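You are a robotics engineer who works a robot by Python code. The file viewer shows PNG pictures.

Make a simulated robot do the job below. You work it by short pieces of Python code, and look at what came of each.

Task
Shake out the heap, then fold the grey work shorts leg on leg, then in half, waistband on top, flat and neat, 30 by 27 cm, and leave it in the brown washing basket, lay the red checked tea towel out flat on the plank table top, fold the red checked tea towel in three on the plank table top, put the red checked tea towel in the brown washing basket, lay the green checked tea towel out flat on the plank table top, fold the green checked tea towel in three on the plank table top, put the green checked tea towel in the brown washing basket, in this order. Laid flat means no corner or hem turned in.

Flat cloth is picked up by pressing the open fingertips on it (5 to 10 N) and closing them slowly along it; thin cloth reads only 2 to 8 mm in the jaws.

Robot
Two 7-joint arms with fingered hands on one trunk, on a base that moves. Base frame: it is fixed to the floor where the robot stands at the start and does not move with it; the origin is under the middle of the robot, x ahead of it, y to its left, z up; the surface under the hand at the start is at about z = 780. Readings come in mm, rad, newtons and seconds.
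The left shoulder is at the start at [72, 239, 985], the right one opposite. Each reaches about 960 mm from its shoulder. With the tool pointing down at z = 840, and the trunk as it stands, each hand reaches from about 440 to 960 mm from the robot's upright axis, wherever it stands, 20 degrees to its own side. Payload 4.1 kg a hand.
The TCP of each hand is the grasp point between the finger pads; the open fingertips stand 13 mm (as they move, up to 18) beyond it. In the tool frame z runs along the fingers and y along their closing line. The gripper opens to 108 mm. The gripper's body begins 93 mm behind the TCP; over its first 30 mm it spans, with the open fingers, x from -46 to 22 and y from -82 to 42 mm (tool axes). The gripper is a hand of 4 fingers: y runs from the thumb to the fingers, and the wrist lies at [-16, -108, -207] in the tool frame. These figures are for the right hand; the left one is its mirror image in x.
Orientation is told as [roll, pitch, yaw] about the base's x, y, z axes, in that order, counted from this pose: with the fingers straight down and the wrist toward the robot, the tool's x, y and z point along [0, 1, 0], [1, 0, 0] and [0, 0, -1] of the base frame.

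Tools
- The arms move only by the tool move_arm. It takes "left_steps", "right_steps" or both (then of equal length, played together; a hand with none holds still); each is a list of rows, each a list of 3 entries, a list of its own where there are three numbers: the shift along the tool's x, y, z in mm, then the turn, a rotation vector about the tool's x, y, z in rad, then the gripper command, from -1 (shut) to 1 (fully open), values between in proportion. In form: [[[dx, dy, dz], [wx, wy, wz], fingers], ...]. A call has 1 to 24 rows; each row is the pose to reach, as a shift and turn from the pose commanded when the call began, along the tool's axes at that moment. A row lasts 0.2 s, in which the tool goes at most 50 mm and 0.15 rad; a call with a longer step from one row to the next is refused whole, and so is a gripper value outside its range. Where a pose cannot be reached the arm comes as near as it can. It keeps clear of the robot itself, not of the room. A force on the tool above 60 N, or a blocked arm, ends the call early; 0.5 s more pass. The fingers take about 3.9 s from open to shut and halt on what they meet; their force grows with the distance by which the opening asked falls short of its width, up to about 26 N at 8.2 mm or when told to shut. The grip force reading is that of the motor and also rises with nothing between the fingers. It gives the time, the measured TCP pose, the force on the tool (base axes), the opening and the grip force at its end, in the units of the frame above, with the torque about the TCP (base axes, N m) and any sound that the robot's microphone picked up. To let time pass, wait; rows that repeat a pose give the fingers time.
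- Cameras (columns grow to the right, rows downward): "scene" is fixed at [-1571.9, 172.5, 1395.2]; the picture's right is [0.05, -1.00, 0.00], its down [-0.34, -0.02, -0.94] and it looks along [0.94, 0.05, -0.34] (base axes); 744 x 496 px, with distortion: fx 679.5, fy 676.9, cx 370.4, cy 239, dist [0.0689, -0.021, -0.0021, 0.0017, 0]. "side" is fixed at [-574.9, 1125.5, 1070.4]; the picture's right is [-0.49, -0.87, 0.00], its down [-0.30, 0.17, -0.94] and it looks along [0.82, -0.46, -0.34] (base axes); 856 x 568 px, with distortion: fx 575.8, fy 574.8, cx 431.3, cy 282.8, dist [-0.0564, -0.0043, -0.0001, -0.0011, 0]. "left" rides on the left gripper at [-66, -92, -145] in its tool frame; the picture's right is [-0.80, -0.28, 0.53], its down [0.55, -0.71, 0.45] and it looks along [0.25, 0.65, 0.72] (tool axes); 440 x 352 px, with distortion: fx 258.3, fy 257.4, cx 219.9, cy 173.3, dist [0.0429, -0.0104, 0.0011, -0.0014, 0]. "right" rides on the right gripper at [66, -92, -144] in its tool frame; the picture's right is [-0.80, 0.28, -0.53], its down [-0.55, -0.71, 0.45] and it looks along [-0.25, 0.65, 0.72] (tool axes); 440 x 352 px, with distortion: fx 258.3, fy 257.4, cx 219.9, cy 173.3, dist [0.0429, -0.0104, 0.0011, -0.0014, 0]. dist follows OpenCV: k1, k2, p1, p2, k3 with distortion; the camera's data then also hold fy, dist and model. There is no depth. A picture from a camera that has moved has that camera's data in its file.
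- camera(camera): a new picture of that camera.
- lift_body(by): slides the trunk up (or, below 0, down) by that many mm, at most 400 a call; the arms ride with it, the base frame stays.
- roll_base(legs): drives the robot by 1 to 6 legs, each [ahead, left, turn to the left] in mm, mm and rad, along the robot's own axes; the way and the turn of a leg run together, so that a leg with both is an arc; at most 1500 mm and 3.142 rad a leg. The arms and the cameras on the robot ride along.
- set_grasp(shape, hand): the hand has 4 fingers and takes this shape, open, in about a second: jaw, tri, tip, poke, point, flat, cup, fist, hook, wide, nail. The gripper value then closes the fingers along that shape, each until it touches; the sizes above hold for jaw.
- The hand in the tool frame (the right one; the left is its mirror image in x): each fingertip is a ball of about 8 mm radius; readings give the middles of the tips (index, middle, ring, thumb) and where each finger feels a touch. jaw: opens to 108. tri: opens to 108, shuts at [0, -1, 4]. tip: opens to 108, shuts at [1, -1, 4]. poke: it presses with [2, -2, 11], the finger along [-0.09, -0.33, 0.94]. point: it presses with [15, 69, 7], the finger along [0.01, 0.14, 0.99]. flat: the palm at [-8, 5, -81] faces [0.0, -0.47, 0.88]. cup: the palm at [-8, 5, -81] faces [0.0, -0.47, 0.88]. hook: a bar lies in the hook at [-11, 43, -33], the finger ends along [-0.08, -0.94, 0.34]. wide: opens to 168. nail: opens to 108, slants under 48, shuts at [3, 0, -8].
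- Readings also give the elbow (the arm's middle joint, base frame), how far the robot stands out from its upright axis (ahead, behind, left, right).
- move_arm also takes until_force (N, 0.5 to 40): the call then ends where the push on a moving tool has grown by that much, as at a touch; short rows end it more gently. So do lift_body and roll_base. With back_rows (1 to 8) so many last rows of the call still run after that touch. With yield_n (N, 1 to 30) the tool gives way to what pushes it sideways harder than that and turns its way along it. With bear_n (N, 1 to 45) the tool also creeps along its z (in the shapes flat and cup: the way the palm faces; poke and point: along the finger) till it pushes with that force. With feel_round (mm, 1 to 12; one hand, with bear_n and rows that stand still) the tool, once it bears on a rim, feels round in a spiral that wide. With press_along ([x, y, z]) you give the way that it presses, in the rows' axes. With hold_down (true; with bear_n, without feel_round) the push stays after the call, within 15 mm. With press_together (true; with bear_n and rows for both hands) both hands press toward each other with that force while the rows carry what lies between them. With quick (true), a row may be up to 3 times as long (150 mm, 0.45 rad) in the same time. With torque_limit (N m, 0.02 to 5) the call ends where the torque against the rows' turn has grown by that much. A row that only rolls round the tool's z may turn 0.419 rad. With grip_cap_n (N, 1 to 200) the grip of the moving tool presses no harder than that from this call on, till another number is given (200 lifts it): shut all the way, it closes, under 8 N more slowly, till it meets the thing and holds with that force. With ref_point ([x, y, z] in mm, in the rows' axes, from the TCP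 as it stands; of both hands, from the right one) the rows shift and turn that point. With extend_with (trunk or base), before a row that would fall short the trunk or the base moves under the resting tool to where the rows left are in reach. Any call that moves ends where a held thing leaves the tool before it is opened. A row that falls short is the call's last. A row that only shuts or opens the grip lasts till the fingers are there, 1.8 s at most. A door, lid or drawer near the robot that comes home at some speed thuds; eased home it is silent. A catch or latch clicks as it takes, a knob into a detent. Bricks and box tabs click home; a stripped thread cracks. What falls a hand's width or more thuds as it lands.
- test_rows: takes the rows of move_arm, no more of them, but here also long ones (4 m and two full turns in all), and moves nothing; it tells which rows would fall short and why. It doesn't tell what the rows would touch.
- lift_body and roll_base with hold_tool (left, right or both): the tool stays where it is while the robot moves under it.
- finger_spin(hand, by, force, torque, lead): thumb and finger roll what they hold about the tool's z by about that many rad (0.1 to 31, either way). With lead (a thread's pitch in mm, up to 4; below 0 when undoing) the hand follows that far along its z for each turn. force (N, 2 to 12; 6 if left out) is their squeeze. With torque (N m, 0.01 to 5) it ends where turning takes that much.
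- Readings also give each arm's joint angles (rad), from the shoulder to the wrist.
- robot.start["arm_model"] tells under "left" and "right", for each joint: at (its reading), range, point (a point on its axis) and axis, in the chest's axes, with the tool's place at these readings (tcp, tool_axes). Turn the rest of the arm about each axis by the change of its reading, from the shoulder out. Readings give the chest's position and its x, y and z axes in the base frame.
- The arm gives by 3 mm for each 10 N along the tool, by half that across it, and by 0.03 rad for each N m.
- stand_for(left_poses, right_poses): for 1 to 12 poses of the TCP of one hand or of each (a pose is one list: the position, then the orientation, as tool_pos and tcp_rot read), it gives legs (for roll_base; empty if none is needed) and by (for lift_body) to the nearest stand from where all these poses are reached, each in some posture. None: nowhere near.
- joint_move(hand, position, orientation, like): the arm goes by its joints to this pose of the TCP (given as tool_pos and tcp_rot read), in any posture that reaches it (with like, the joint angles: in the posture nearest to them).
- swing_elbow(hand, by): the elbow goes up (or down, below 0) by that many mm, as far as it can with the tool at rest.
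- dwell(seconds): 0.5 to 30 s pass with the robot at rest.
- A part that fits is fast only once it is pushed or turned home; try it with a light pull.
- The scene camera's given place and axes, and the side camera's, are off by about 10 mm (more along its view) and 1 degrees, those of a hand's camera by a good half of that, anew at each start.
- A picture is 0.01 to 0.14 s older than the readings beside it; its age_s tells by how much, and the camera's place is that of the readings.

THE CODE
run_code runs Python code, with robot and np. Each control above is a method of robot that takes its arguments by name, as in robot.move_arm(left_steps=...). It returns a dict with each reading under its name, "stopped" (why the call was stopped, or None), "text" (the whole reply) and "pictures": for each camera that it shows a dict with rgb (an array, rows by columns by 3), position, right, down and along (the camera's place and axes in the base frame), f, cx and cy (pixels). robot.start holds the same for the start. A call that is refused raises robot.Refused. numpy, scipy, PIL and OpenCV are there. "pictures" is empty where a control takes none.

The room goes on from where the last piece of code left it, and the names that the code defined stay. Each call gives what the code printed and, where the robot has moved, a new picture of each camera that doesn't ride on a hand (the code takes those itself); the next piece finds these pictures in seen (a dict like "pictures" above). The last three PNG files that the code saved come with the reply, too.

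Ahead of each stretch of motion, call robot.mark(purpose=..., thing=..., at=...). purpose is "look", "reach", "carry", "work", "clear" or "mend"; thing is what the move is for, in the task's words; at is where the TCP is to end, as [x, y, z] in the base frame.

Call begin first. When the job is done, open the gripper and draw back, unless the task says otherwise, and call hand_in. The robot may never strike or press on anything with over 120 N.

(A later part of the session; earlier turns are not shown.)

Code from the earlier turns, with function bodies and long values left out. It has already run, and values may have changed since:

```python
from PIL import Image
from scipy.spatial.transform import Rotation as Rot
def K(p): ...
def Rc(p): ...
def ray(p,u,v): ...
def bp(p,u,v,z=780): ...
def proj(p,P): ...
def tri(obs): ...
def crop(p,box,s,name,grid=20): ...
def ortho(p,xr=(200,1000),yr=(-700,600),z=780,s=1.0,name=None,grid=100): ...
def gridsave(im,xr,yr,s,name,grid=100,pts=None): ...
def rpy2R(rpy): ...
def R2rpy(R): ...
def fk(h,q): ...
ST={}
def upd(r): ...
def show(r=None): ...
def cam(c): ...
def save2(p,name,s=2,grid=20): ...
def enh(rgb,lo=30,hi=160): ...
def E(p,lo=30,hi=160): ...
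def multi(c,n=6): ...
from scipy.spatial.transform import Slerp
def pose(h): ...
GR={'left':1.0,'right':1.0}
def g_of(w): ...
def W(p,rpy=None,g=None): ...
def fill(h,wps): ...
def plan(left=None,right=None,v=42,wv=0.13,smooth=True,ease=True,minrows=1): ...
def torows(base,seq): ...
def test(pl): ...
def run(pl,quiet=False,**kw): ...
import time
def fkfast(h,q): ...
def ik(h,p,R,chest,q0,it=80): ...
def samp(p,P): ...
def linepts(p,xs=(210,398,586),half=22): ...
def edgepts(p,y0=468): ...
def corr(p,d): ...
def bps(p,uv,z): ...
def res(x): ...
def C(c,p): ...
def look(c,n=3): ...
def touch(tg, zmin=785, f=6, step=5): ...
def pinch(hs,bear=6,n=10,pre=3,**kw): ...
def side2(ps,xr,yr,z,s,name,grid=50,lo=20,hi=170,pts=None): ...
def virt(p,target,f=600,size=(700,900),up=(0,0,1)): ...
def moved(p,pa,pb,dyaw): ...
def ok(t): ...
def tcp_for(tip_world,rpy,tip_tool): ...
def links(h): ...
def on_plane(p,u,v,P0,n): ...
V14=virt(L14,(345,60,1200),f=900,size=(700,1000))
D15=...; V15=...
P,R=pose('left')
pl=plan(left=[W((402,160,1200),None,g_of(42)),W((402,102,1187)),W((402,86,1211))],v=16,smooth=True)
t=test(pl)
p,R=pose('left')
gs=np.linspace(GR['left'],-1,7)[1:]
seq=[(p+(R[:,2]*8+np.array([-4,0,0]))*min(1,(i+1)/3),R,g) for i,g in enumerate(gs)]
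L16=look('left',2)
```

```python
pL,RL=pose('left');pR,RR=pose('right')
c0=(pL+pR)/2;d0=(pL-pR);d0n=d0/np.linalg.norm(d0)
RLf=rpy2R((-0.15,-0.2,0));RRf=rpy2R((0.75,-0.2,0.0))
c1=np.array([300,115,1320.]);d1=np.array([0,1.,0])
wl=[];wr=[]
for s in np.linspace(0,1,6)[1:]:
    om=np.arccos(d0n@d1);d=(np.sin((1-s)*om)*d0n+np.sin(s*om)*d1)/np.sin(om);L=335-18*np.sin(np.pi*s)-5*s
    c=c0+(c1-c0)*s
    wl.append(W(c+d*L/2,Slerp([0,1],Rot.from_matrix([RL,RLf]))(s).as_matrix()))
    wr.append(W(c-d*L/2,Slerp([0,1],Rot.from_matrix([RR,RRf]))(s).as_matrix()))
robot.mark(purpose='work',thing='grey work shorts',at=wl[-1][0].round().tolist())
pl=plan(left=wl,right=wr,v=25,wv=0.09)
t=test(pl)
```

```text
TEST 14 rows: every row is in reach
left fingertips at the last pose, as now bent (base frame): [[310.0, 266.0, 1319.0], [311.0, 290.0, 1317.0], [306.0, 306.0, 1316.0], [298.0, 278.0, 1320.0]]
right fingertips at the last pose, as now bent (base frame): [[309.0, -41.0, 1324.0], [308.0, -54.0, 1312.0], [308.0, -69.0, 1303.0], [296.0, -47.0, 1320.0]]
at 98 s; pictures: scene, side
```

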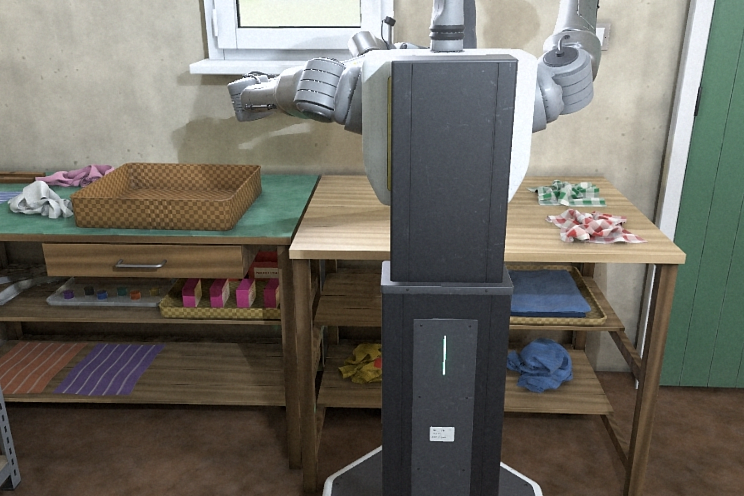

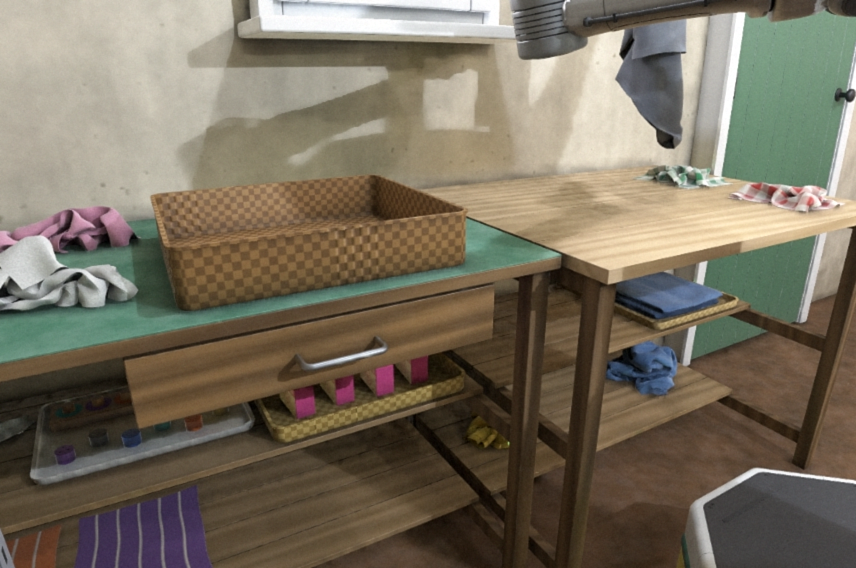

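```python
r=run(pl);time.sleep(1.5)
L17=look('left',1);R17=look('right',1);D17=look('side',2)
Image.fromarray(np.hstack([L17['rgb'],R17['rgb']])).resize((1540,616),Image.BICUBIC).save('a.png');crop(E(D17,10,220),(500,0,800,240),4,'b.png',20)
```

```text
t 103.3 stopped None base [-303.5, 98.2, -0.001] chest [-297.4, 97.3, 1198.7]
  left [300.0, 278.7, 1318.9] [-0.15, -0.201, 0.0] F [2.2, -2.8, -1.7] w 0.0 gf 25.6 elb [-5.0, 612.0, 1382.0] q [1.82, 1.34, -1.12, 2.17, 1.39, -1.36, 1.36]
  right [299.4, -50.0, 1319.7] [0.752, -0.203, -0.002] F [1.1, 2.6, -1.2] w 3.2 gf 26.2 elb [81.0, -383.0, 1169.0] q [1.1, 0.93, -0.06, 1.81, -1.83, 1.5, -2.11]
NOTE ["left joints allow a turn about the tool's z of: [3.665, -2.443]", "right joints allow a turn about the tool's z of: [6.109, -0.698]"]
at 105 s; pictures: scene, side, a.png, b.png
```

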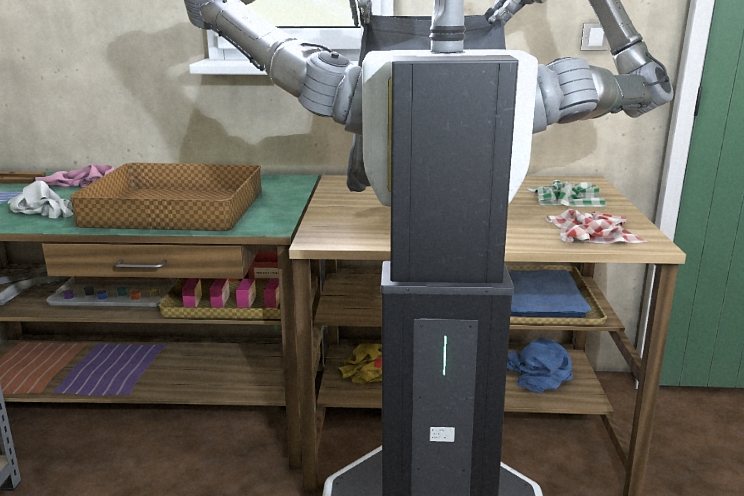

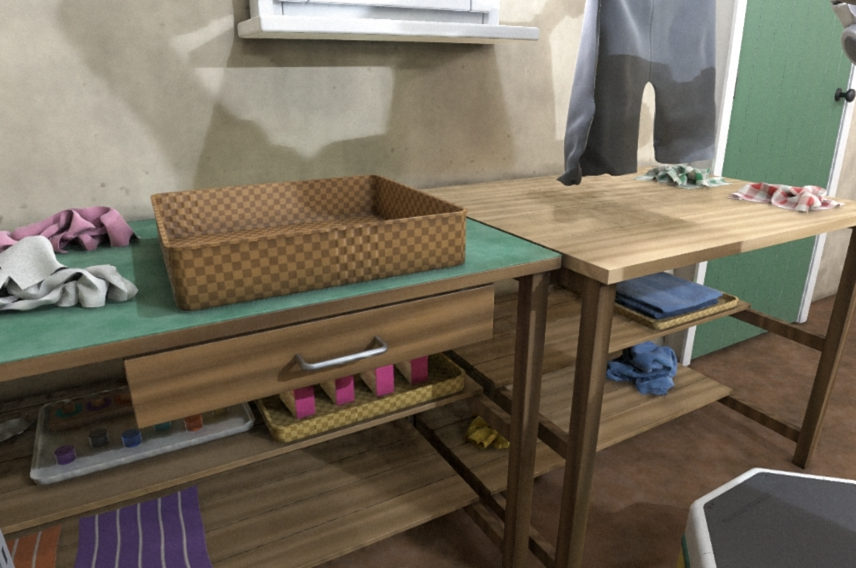

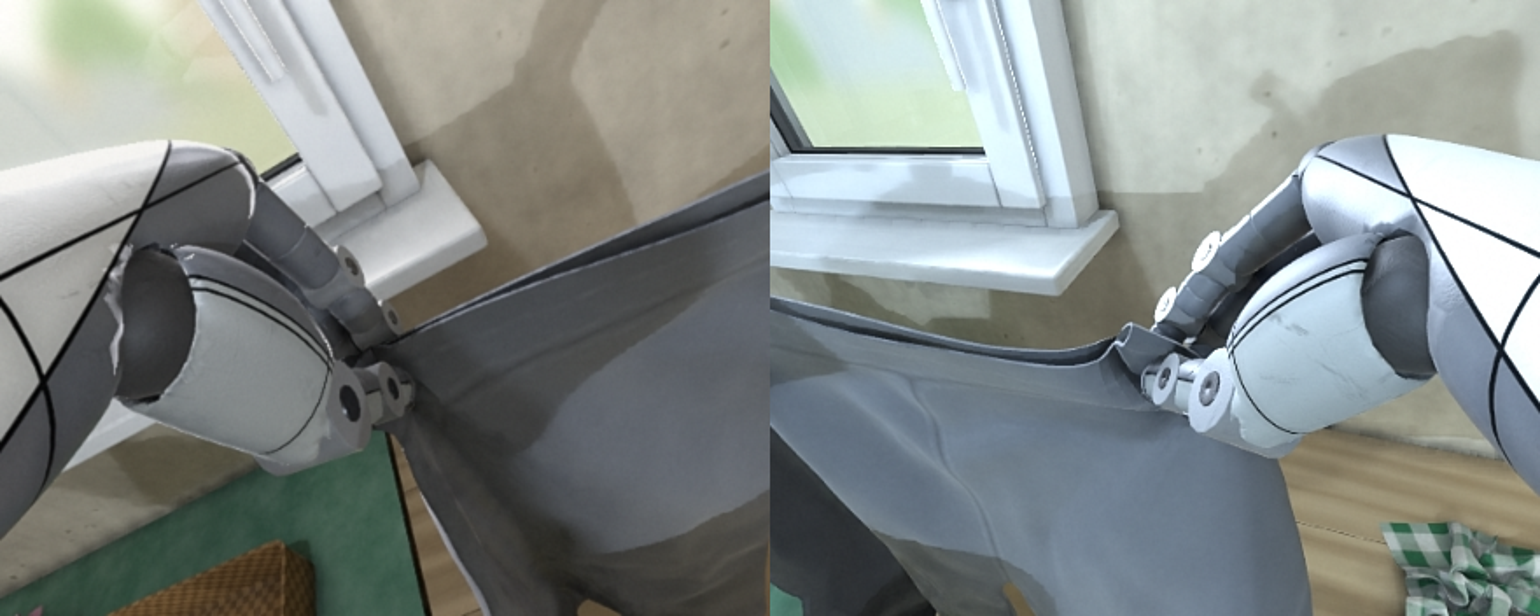

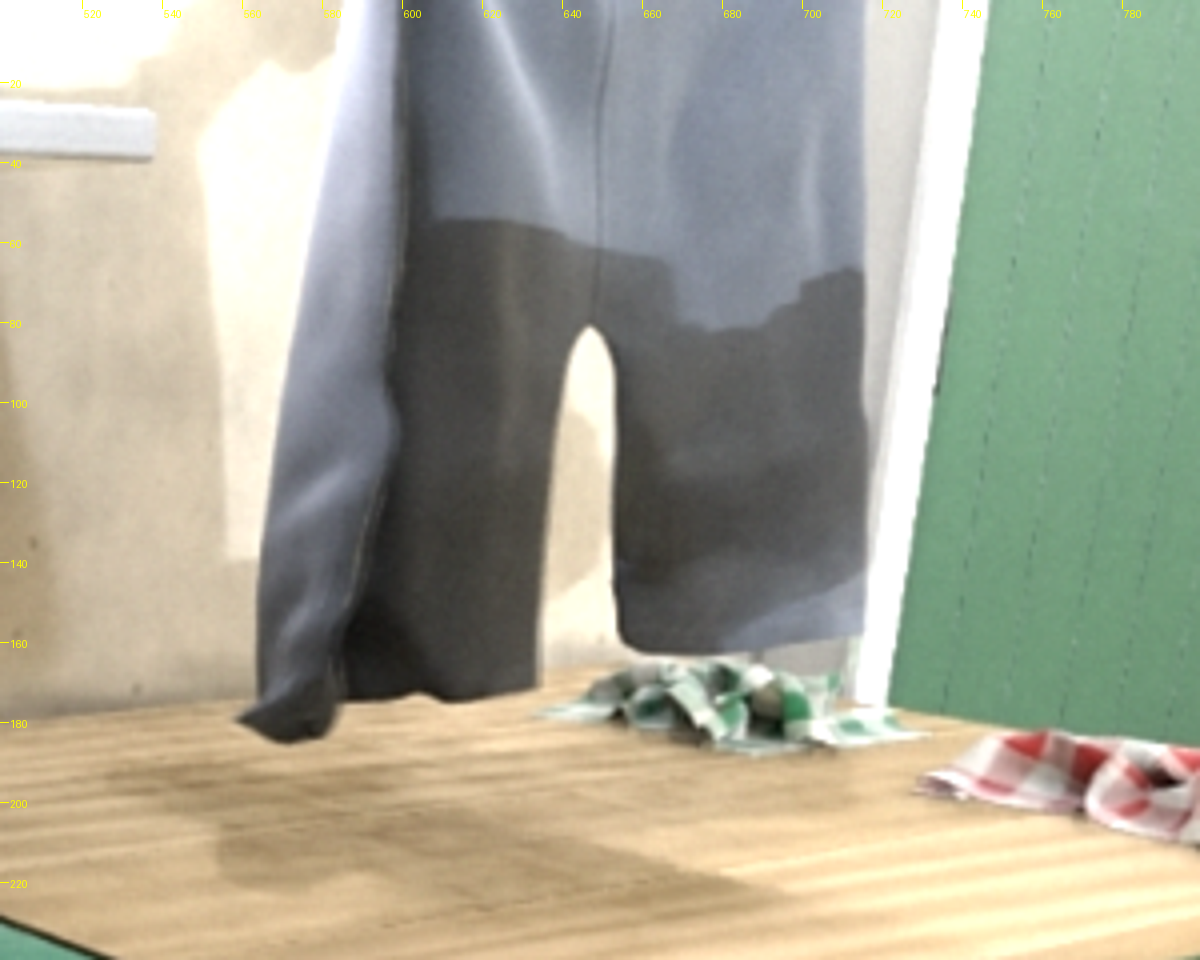

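```python
robot.mark(purpose='work',thing='grey work shorts',at=[300,279,1320])
pL,RL=pose('left');pR,RR=pose('right')
off=[(0,0,40),(30,0,110),(30,0,110),(-30,0,0),(-30,0,0),(30,0,110),(30,0,110),(0,0,0),(0,0,0)]
run({'left':[(pL+o,RL,-1) for o in off],'right':[(pR+o,RR,-1) for o in off]},quick=True)
time.sleep(2)
L17=look('left',1);R17=look('right',1);D17=look('side',3);S17=look('scene',3)
Image.fromarray(np.hstack([L17['rgb'],R17['rgb']])).resize((1540,616),Image.BICUBIC).save('a.png');crop(E(D17,10,160),(500,0,800,240),4,'b.png',20)
```

```text
t 107.9 stopped None base [-303.5, 98.2, -0.001] chest [-296.8, 97.7, 1199.8]
  left [301.0, 279.0, 1319.1] [-0.152, -0.201, 0.0] F [1.2, -2.7, -1.4] w 0.0 gf 25.4 elb [-7.0, 612.0, 1385.0] q [1.83, 1.34, -1.14, 2.17, 1.39, -1.35, 1.36]
  right [300.1, -49.5, 1320.0] [0.752, -0.201, -0.002] F [2.8, 3.4, -3.0] w 3.2 gf 25.9 elb [81.0, -383.0, 1170.0] q [1.1, 0.93, -0.06, 1.82, -1.83, 1.49, -2.11]
NOTE ["left joints allow a turn about the tool's z of: [3.665, -2.443]", "right joints allow a turn about the tool's z of: [6.109, -0.698]"]
at 111 s; pictures: scene, side, a.png, b.png
```

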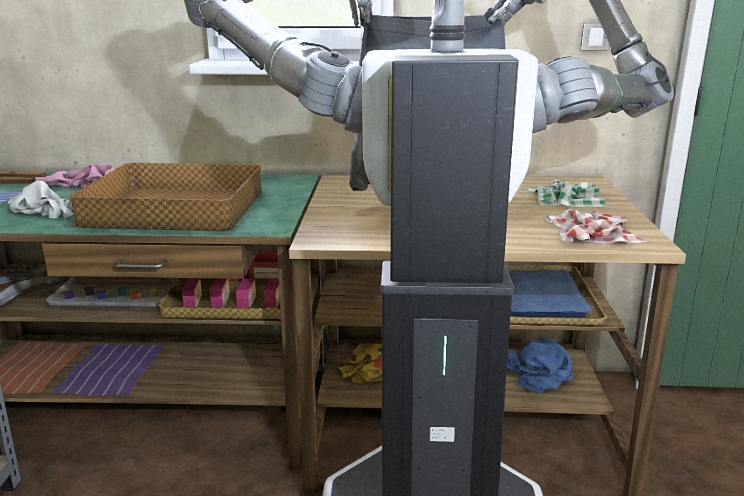

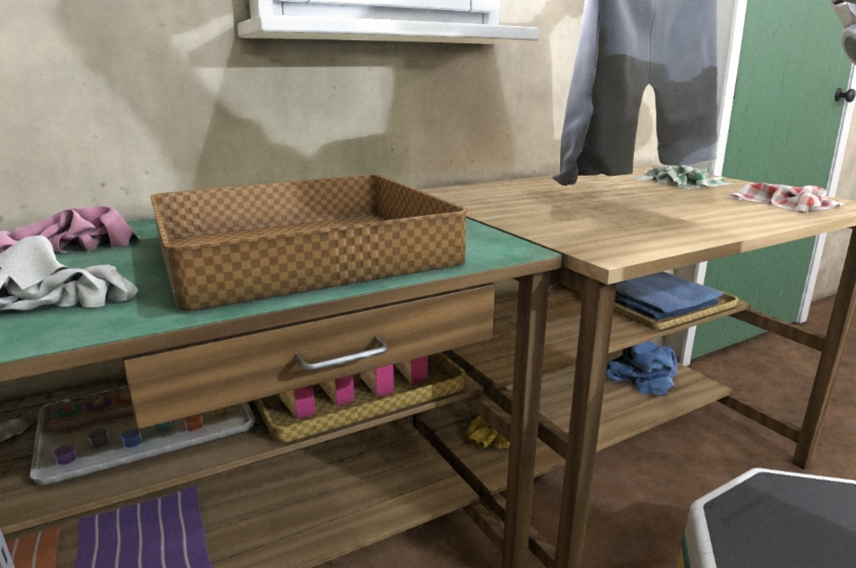

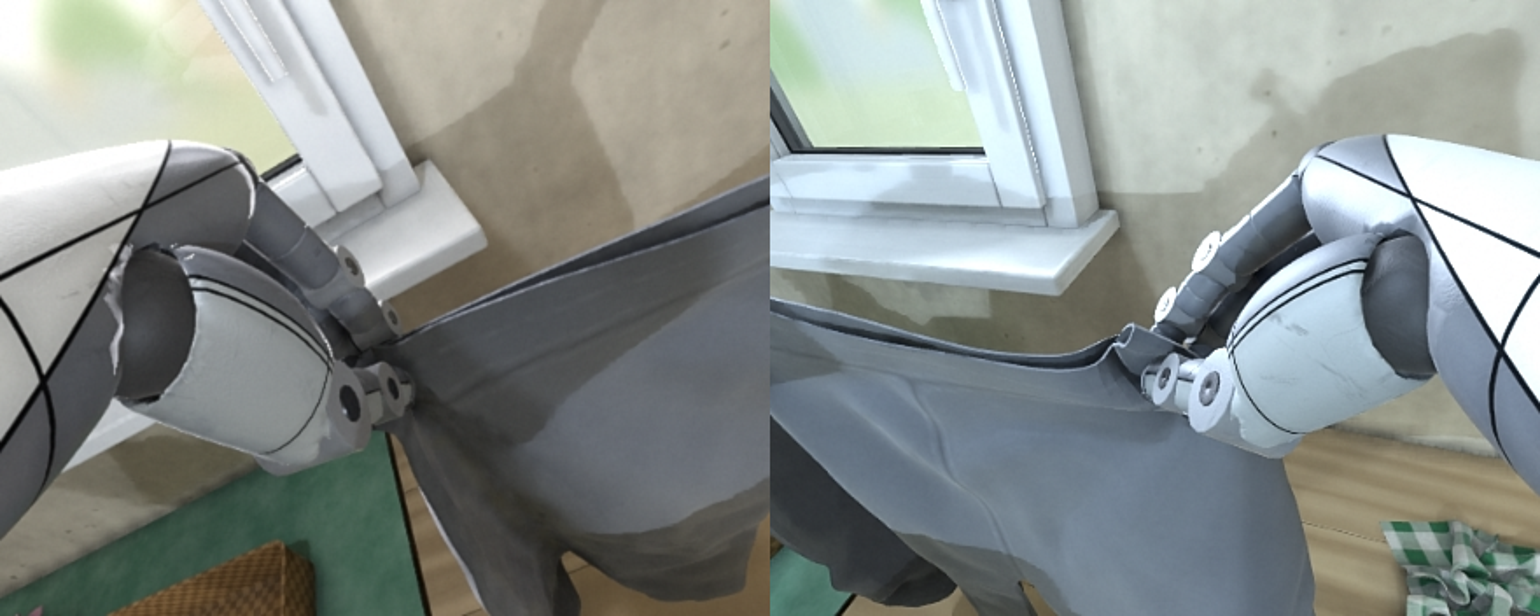

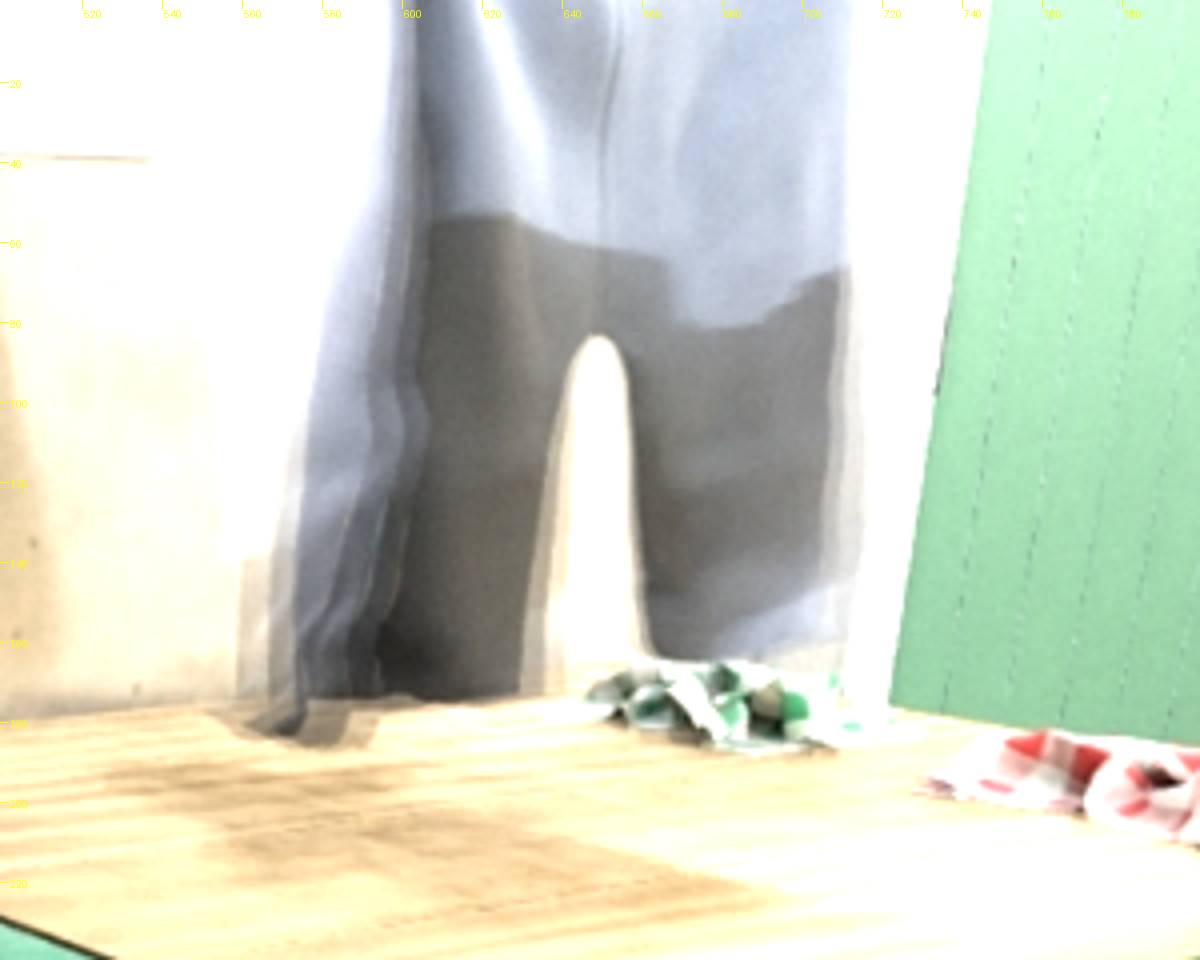

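```python
def laypath(x0):
    pts=[(x0+20,1285),(x0,1240),(x0+90,1200),(x0+230,1090),(x0+370,930),(520,845),(550,818)]
    wl=[];wr=[]
    for i,(x,z) in enumerate(pts):
        wl.append(W((x,290,z),(0.12,0.0,-0.35 if i<5 else -0.15)));wr.append(W((x,-42,z),(0.75,0.0,0.0)))
    return plan(left=wl,right=wr,v=24,wv=0.09)
for x0 in(40,70,100):
    pl=laypath(x0);t=test(pl)
```

```text
TEST 42 rows: left hand would fall short: row 6, 7, 8, 9, 10, 11, 12, 13, 14, 15, 16, 17, 18 (row 6: joint 4, 6 at its end (1 is at the shoulder); short by 34.0 mm and 0.07 rad; another posture of the arm reaches the last pose; with extend_with the robot looks for a place from which the rows are in reach)
right hand would fall short: row 23, 24 (row 23: joint 7 at its end (1 is at the shoulder); short by 24.0 mm and 0.0 rad; another posture of the arm reaches the last pose; with extend_with the robot looks for a place from which the rows are in reach)
left fingertips at the last pose, as now bent (base frame): [[561.0, 282.0, 811.0], [558.0, 300.0, 814.0], [555.0, 317.0, 821.0], [547.0, 288.0, 818.0]]
rig
TEST 39 rows: left hand would fall short: row 6, 7, 8, 9, 10, 11, 12 (row 6: joint 4 at its end (1 is at the shoulder); short by 19.0 mm and 0.035 rad; another posture of the arm reaches the last pose; with extend_with the robot looks for a place from which the rows are in reach)
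right hand would fall short: row 23, 24 (row 23: joint 7 at its end (1 is at the shoulder); short by 23.0 mm and 0.0 rad; another posture of the arm reaches the last pose; with extend_with the robot looks for a place from which the rows are in reach)
left fingertips at the last pose, as now bent (base frame): [[561.0, 282.0, 811.0], [558.0, 300.0, 814.0], [555.0, 317.0, 821.0], [547.0, 288.0, 818.0]]
right fingertips at the last 
TEST 37 rows: left hand would fall short: row 6, 7, 8, 9 (row 6: joint 4 at its end (1 is at the shoulder); short by 19.0 mm and 0.035 rad; another posture of the arm reaches the last pose; with extend_with the robot looks for a place from which the rows are in reach)
right hand would fall short: row 23, 24 (row 23: joint 7 at its end (1 is at the shoulder); short by 24.0 mm and 0.0 rad; another posture of the arm reaches the last pose; with extend_with the robot looks for a place from which the rows are in reach)
left fingertips at the last pose, as now bent (base frame): [[561.0, 282.0, 811.0], [558.0, 300.0, 814.0], [555.0, 317.0, 821.0], [547.0, 288.0, 818.0]]
right fingertips at the last pose, as now
at 113 s; pictures: scene, side
```

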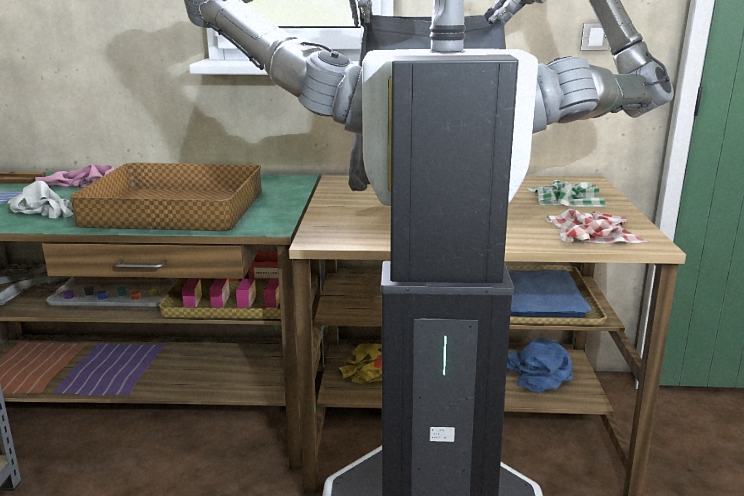

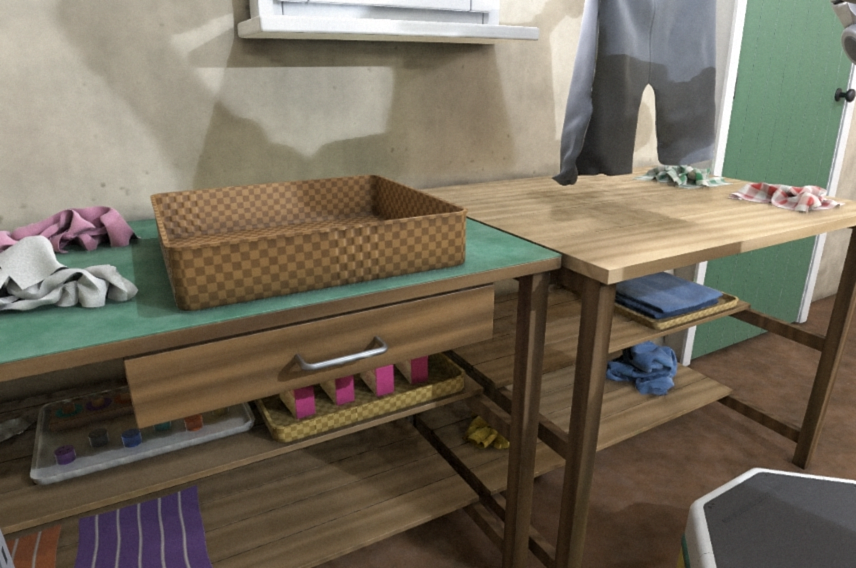

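```python
robot.mark(purpose='work',thing='grey work shorts',at=[330,290,860])
r=upd(robot.roll_base(legs=[[-210,0,0]]));show()
pts=[(-30,1290),(-35,1180),(30,1060),(150,950),(320,865)]
wl=[];wr=[]
for i,(x,z) in enumerate(pts):
    wl.append(W((x,290,z),(0.12,0.0,-0.35)));wr.append(W((x,-42,z),(0.75 if i<3 else 0.6,0.0,0.0 if i<3 else -0.2)))
pl=plan(left=wl,right=wr,v=26,wv=0.09);t=test(pl)
```

```text
t 115.9 stopped None base [-511.2, 95.5, 0.006] chest [-505.6, 96.3, 1199.8]
  left [92.4, 277.6, 1319.3] [-0.152, -0.201, 0.0] F [2.2, -4.5, -0.7] w 0.0 gf 25.9 elb [-214.0, 611.0, 1385.0] q [1.83, 1.34, -1.14, 2.17, 1.39, -1.35, 1.36]
  right [91.6, -51.1, 1320.2] [0.752, -0.199, -0.002] F [3.1, 4.0, -2.4] w 3.2 gf 25.4 elb [-127.0, -384.0, 1170.0] q [1.1, 0.93, -0.06, 1.81, -1.83, 1.5, -2.11]
TEST 30 rows: left hand would fall short: row 8, 9, 10, 11 (row 8: joint 4, 6 at its end (1 is at the shoulder); short by 26.0 mm and 0.0 rad; another posture of the arm reaches the last pose; with extend_with the robot looks for a place from which the rows are in reach)
left fingertips at the last pose, as now bent (base frame): [[331.0, 279.0, 858.0], [332.0, 298.0, 861.0], [332.0, 315.0, 868.0], [319.0, 288.0, 864.0]]
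right fingertips at the last pose, as now bent (base frame): [[333.0, -35.0, 867.0], [327.0, -48.0, 857.0], [321.0, -64.0, 849.0], [318.0, -39.0, 866.0]]
at 116 s; pictures: scene, side
```

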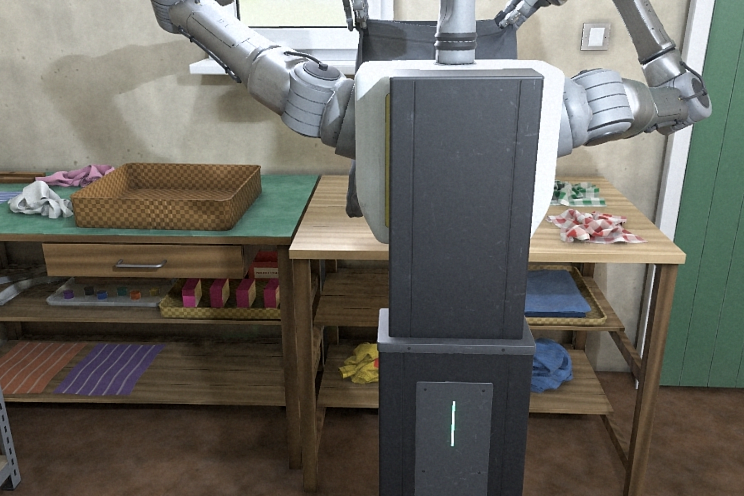

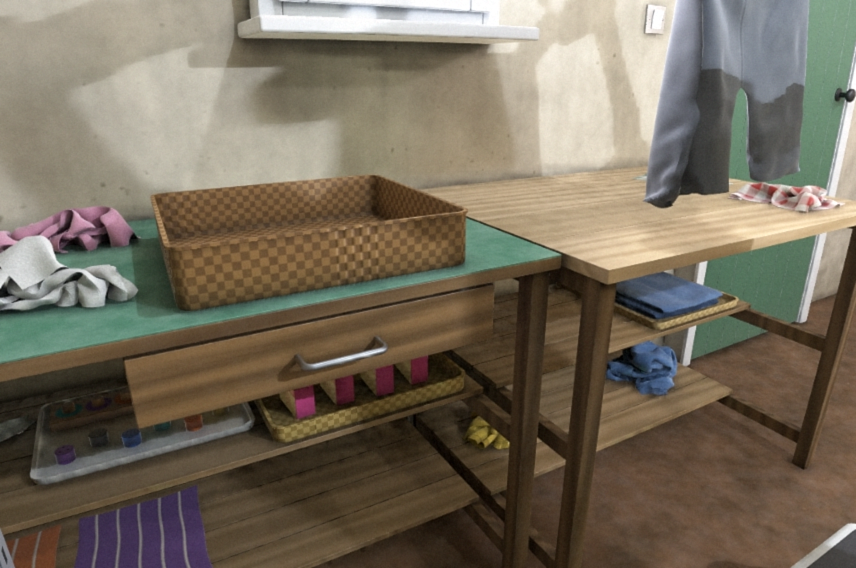

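```python
done=False
for pit,x0 in[(0.15,-25),(0.25,-25),(0.25,-15),(0.35,-15)]:
    pts=[(x0,1290),(x0,1190),(50,1070),(170,955),(320,865)]
    wl=[];wr=[]
    for i,(x,z) in enumerate(pts):
        wl.append(W((x,290,z),(0.12,[pit*.6,pit,pit*.8,0.05,0][i],-0.35)));wr.append(W((x,-42,z),(0.75 if i<3 else 0.6,0.0,0.0 if i<3 else -0.2)))
    pl=plan(left=wl,right=wr,v=26,wv=0.09);t=test(pl)
    if ok(t): done=True;break
if done:
    N=len(pl['left']);i0=max(i for i in range(N) if pl['left'][i][0][2]>1150)
    r=run({h:s[:i0+1] for h,s in pl.items()});rest={h:s[i0+1:] for h,s in pl.items()}
    D18=look('side',1);crop(E(D18,10,200),(600,0,856,330),3,'a.png')
```

```text
TEST 30 rows: every row is in reach
left fingertips at the last pose, as now bent (base frame): [[331.0, 279.0, 858.0], [332.0, 298.0, 861.0], [332.0, 315.0, 868.0], [319.0, 288.0, 864.0]]
right fingertips at the last pose, as now bent (base frame): [[333.0, -35.0, 867.0], [327.0, -48.0, 857.0], [321.0, -64.0, 849.0], [318.0, -39.0, 866.0]]
t 121.2 stopped None base [-511.0, 95.5, 0.006] chest [-504.8, 96.3, 1200.4]
  left [-2.8, 289.6, 1154.2] [0.122, 0.147, -0.349] F [0.6, -2.6, -0.4] w 0.0 gf 26.1 elb [-212.0, 626.0, 1351.0] q [1.68, 1.36, -1.21, 2.45, 1.5, -1.39, 1.11]
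  right [-2.7, -41.3, 1154.7] [0.75, -0.003, 0.0] F [1.7, 3.1, -2.8] w 3.1 gf 26.0 elb [-198.1, -416.0, 1063.0] q [0.7, 0.92, -0.01, 2.2, -1.84, 1.49, -1.91]
NOTE ["left joints allow a turn about the tool's z of: [3.84, -2.618]", "right joints allow a turn about the tool's z of: [5.76, -0.698]"]
at 121 s; pictures: scene, side, a.png
```

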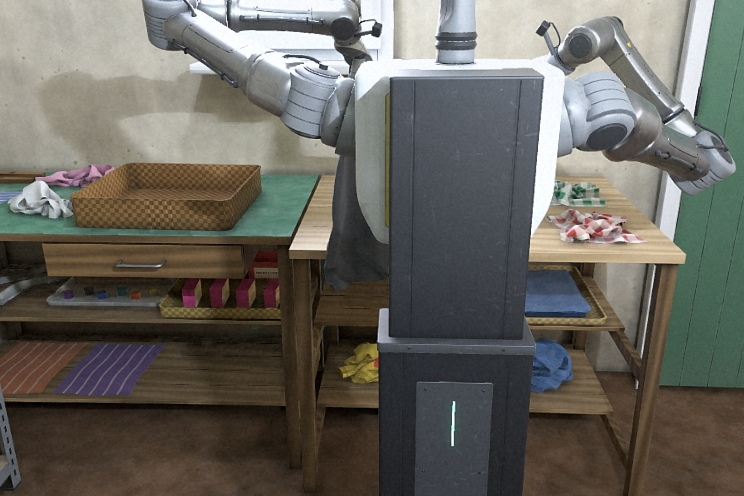

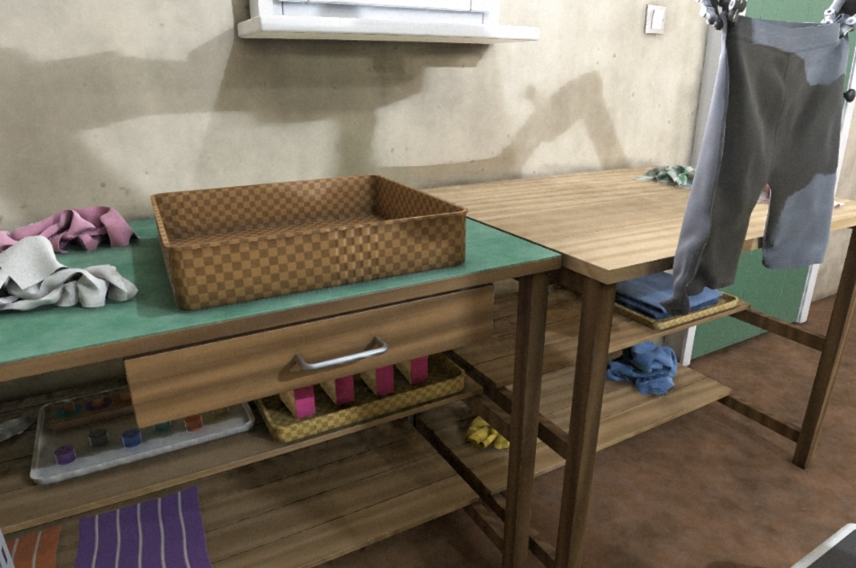

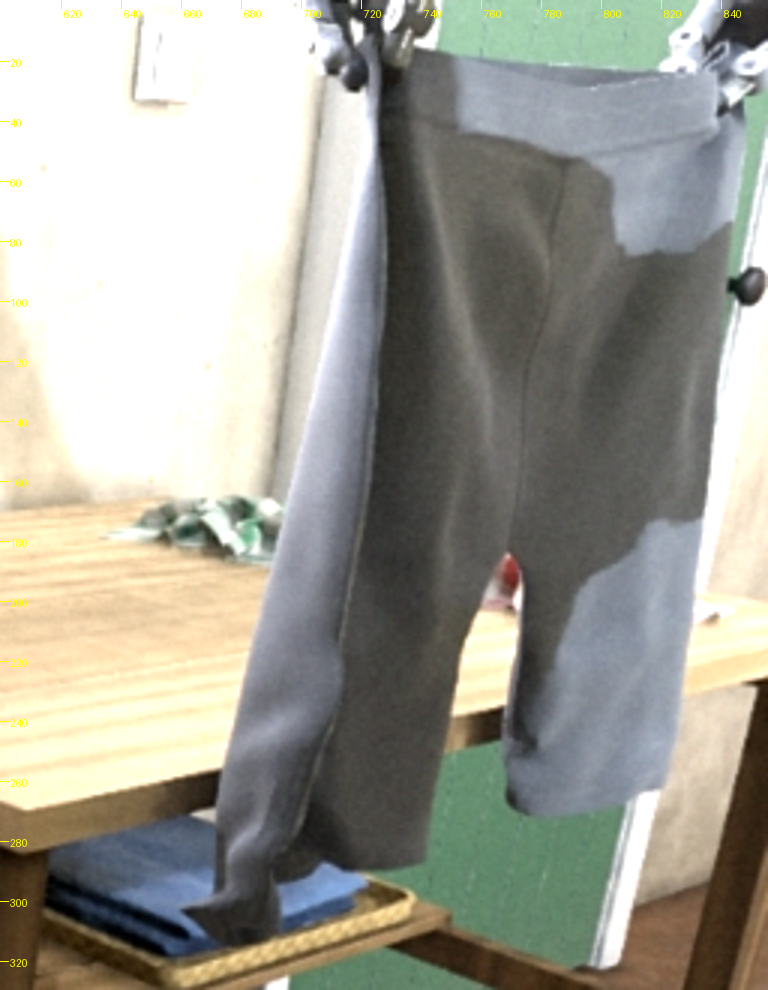

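```python
r=run(rest)
D18=look('side',2);crop(E(D18,10,200),(560,100,856,330),4,'a.png')
if not r['stopped']:
    robot.mark(purpose='work',thing='grey work shorts',at=[560,290,865])
    r=upd(robot.roll_base(legs=[[245,0,0]]));show()
    D18=look('side',3);crop(E(D18,10,200),(480,100,800,280),4,'b.png')
```

```text
t 127.8 stopped None base [-511.1, 95.5, 0.006] chest [-503.6, 96.4, 1200.2]
  left [321.3, 288.9, 868.3] [0.119, -0.002, -0.353] F [-1.7, -4.3, -1.5] w 0.0 gf 25.8 elb [-76.0, 491.0, 1156.0] q [1.27, 0.74, -1.48, 1.29, 0.98, -0.75, 0.72]
  right [318.3, -42.0, 865.3] [0.6, 0.007, -0.197] F [0.5, 1.3, -1.1] w 3.1 gf 25.7 elb [-126.0, -271.0, 1001.0] q [0.82, 0.5, -0.36, 1.02, -2.24, 0.87, -2.55]
NOTE ["left joints allow a turn about the tool's z of: [0.873, -1.571]", "right joints allow a turn about the tool's z of: [1.396, -0.175]"]
t 131.0 stopped None base [-265.8, 97.4, -0.001] chest [-257.6, 96.9, 1200.1]
  left [568.1, 284.9, 867.9] [0.119, -0.003, -0.358] F [1.1, -3.8, 0.4] w 0.0 gf 25.9 elb [172.0, 490.0, 1155.0] q [1.27, 0.74, -1.48, 1.29, 0.98, -0.75, 0.73]
  right [563.5, -46.7, 865.4] [0.6, 0.007, -0.206] F [0.2, 1.8, -2.2] w 3.1 gf 26.3 elb [118.0, -273.0, 1001.0] q [0.82, 0.5, -0.36, 1.02, -2.24, 0.87, -2.55]
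at 131 s; pictures: scene, side, a.png, b.png
```

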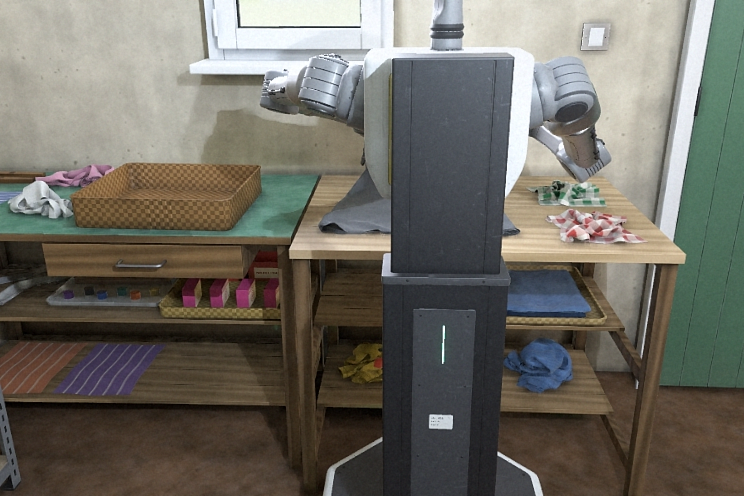

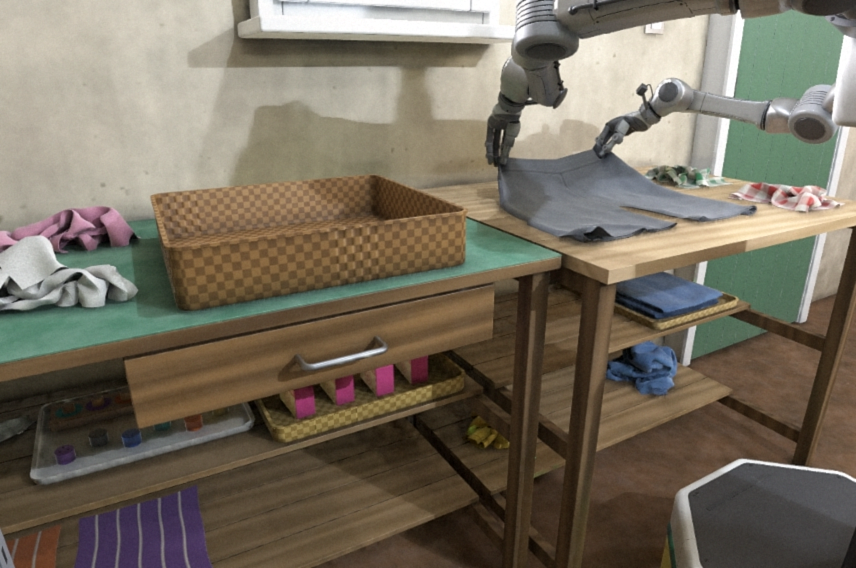

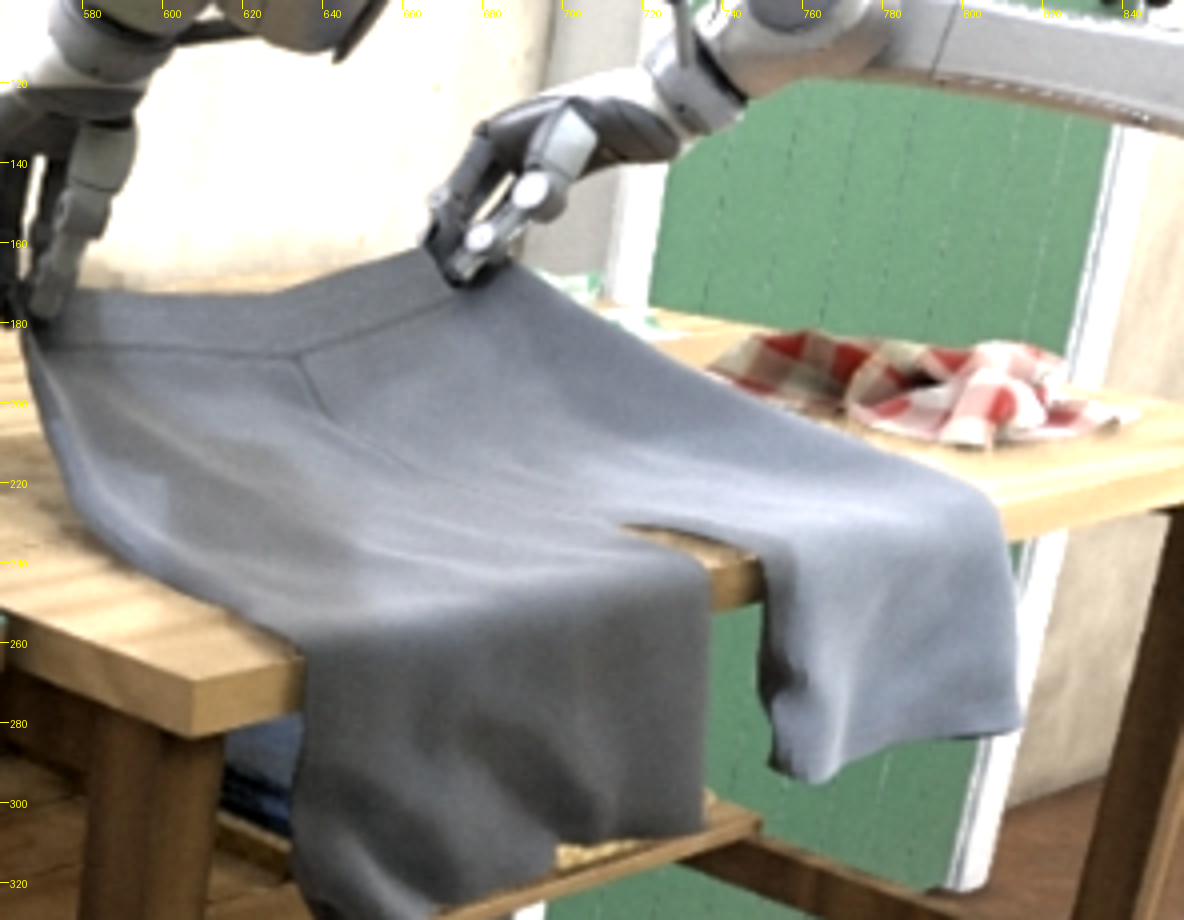

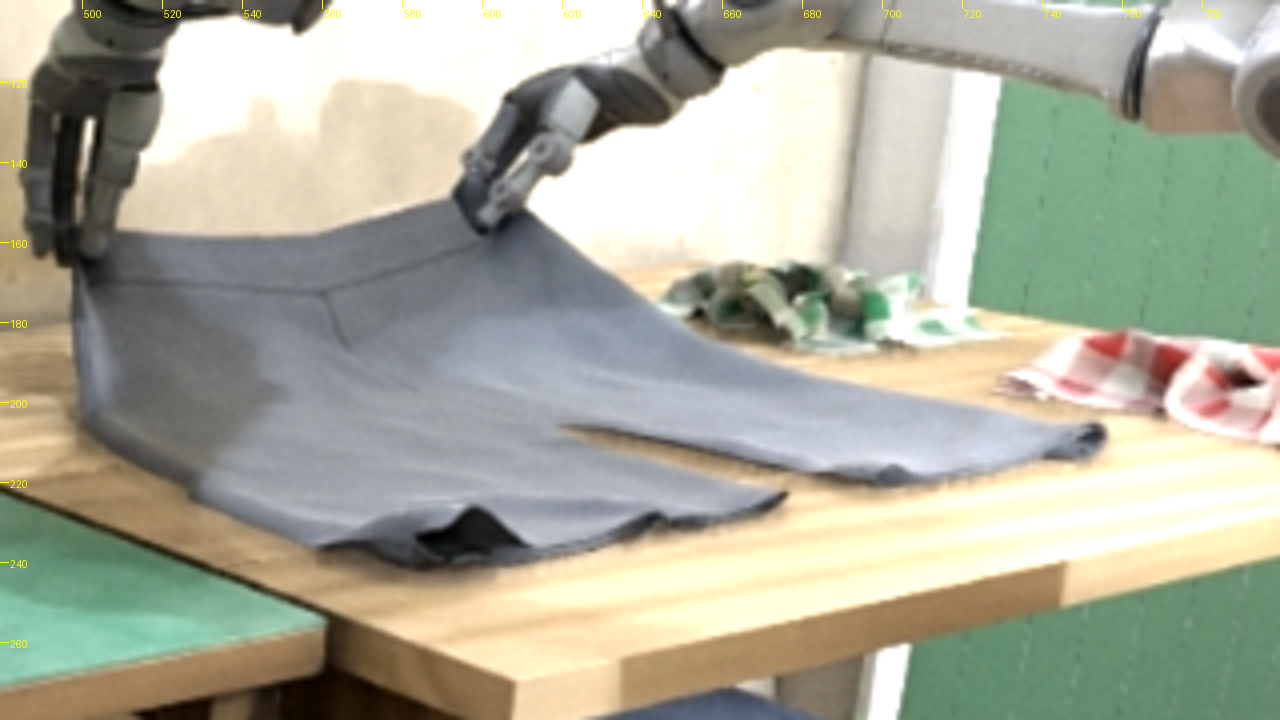

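```python
robot.mark(purpose='work',thing='grey work shorts',at=[595,287,804])
pl=plan(left=[W((595,287,805),(0.05,0.0,-0.2))],right=[W((590,-47,811),(0.5,0.0,-0.2))],v=14)
t=test(pl)
if ok(t):
    run(pl)
    robot.mark(purpose='clear',thing='grey work shorts',at=[600,287,860])
    pL,RL=pose('left');pR,RR=pose('right')
    run({'left':[(pL,RL,g_of(45))],'right':[(pR,RR,g_of(45))]})
    L19=look('left',1);R19=look('right',1);D19=look('side',2)
    Image.fromarray(np.hstack([L19['rgb'],R19['rgb']])).resize((1540,616),Image.BICUBIC).save('a.png');crop(E(D19,10,200),(460,100,780,280),4,'b.png')
```

```text
TEST 6 rows: every row is in reach
left fingertips at the last pose, as now bent (base frame): [[607.0, 277.0, 799.0], [606.0, 295.0, 800.0], [603.0, 313.0, 806.0], [594.0, 284.0, 805.0]]
right fingertips at the last pose, as now bent (base frame): [[602.0, -40.0, 812.0], [595.0, -54.0, 804.0], [590.0, -70.0, 798.0], [587.0, -44.0, 812.0]]
t 133.2 stopped None base [-265.8, 97.4, -0.001] chest [-257.3, 96.8, 1200.1]
  left [595.7, 286.0, 805.2] [0.049, 0.0, -0.204] F [-0.3, -4.6, 0.6] w 0.0 gf 26.2 elb [180.0, 440.0, 1109.0] q [1.2, 0.57, -1.45, 1.0, 1.0, -0.68, 0.76]
  right [590.1, -46.6, 811.2] [0.501, 0.0, -0.199] F [1.6, 1.1, -0.2] w 3.1 gf 26.2 elb [139.0, -237.0, 1013.0] q [0.9, 0.42, -0.41, 0.75, -2.26, 0.75, -2.69]
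NOTE ["left joints allow a turn about the tool's z of: [0.175, -1.047]", "right joints allow a turn about the tool's z of: [1.047, 0.0]"]
t 135.2 stopped None base [-265.8, 97.4, -0.001] chest [-257.3, 96.8, 1200.1]
  left [595.6, 286.8, 804.9] [0.051, -0.002, -0.204] F [0.0, -2.2, 0.4] w 46.1 gf 0.0 elb [180.0, 441.0, 1109.0] q [1.2, 0.57, -1.45, 1.0, 0.99, -0.68, 0.76]
  right [589.7, -46.5, 811.1] [0.499, -0.002, -0.199] F [1.4, 0.4, 0.3] w 44.7 gf 0.0 elb [139.0, -237.0, 1013.0] q [0.9, 0.42, -0.41, 0.75, -2.26, 0.75, -2.68]
NOTE ["left joints allow a turn about the tool's z of: [0.175, -1.047]", "right joints allow a turn about the tool's z of: [1.047, 0.0]"]
at 135 s; pictures: scene, side, a.png, b.png
```

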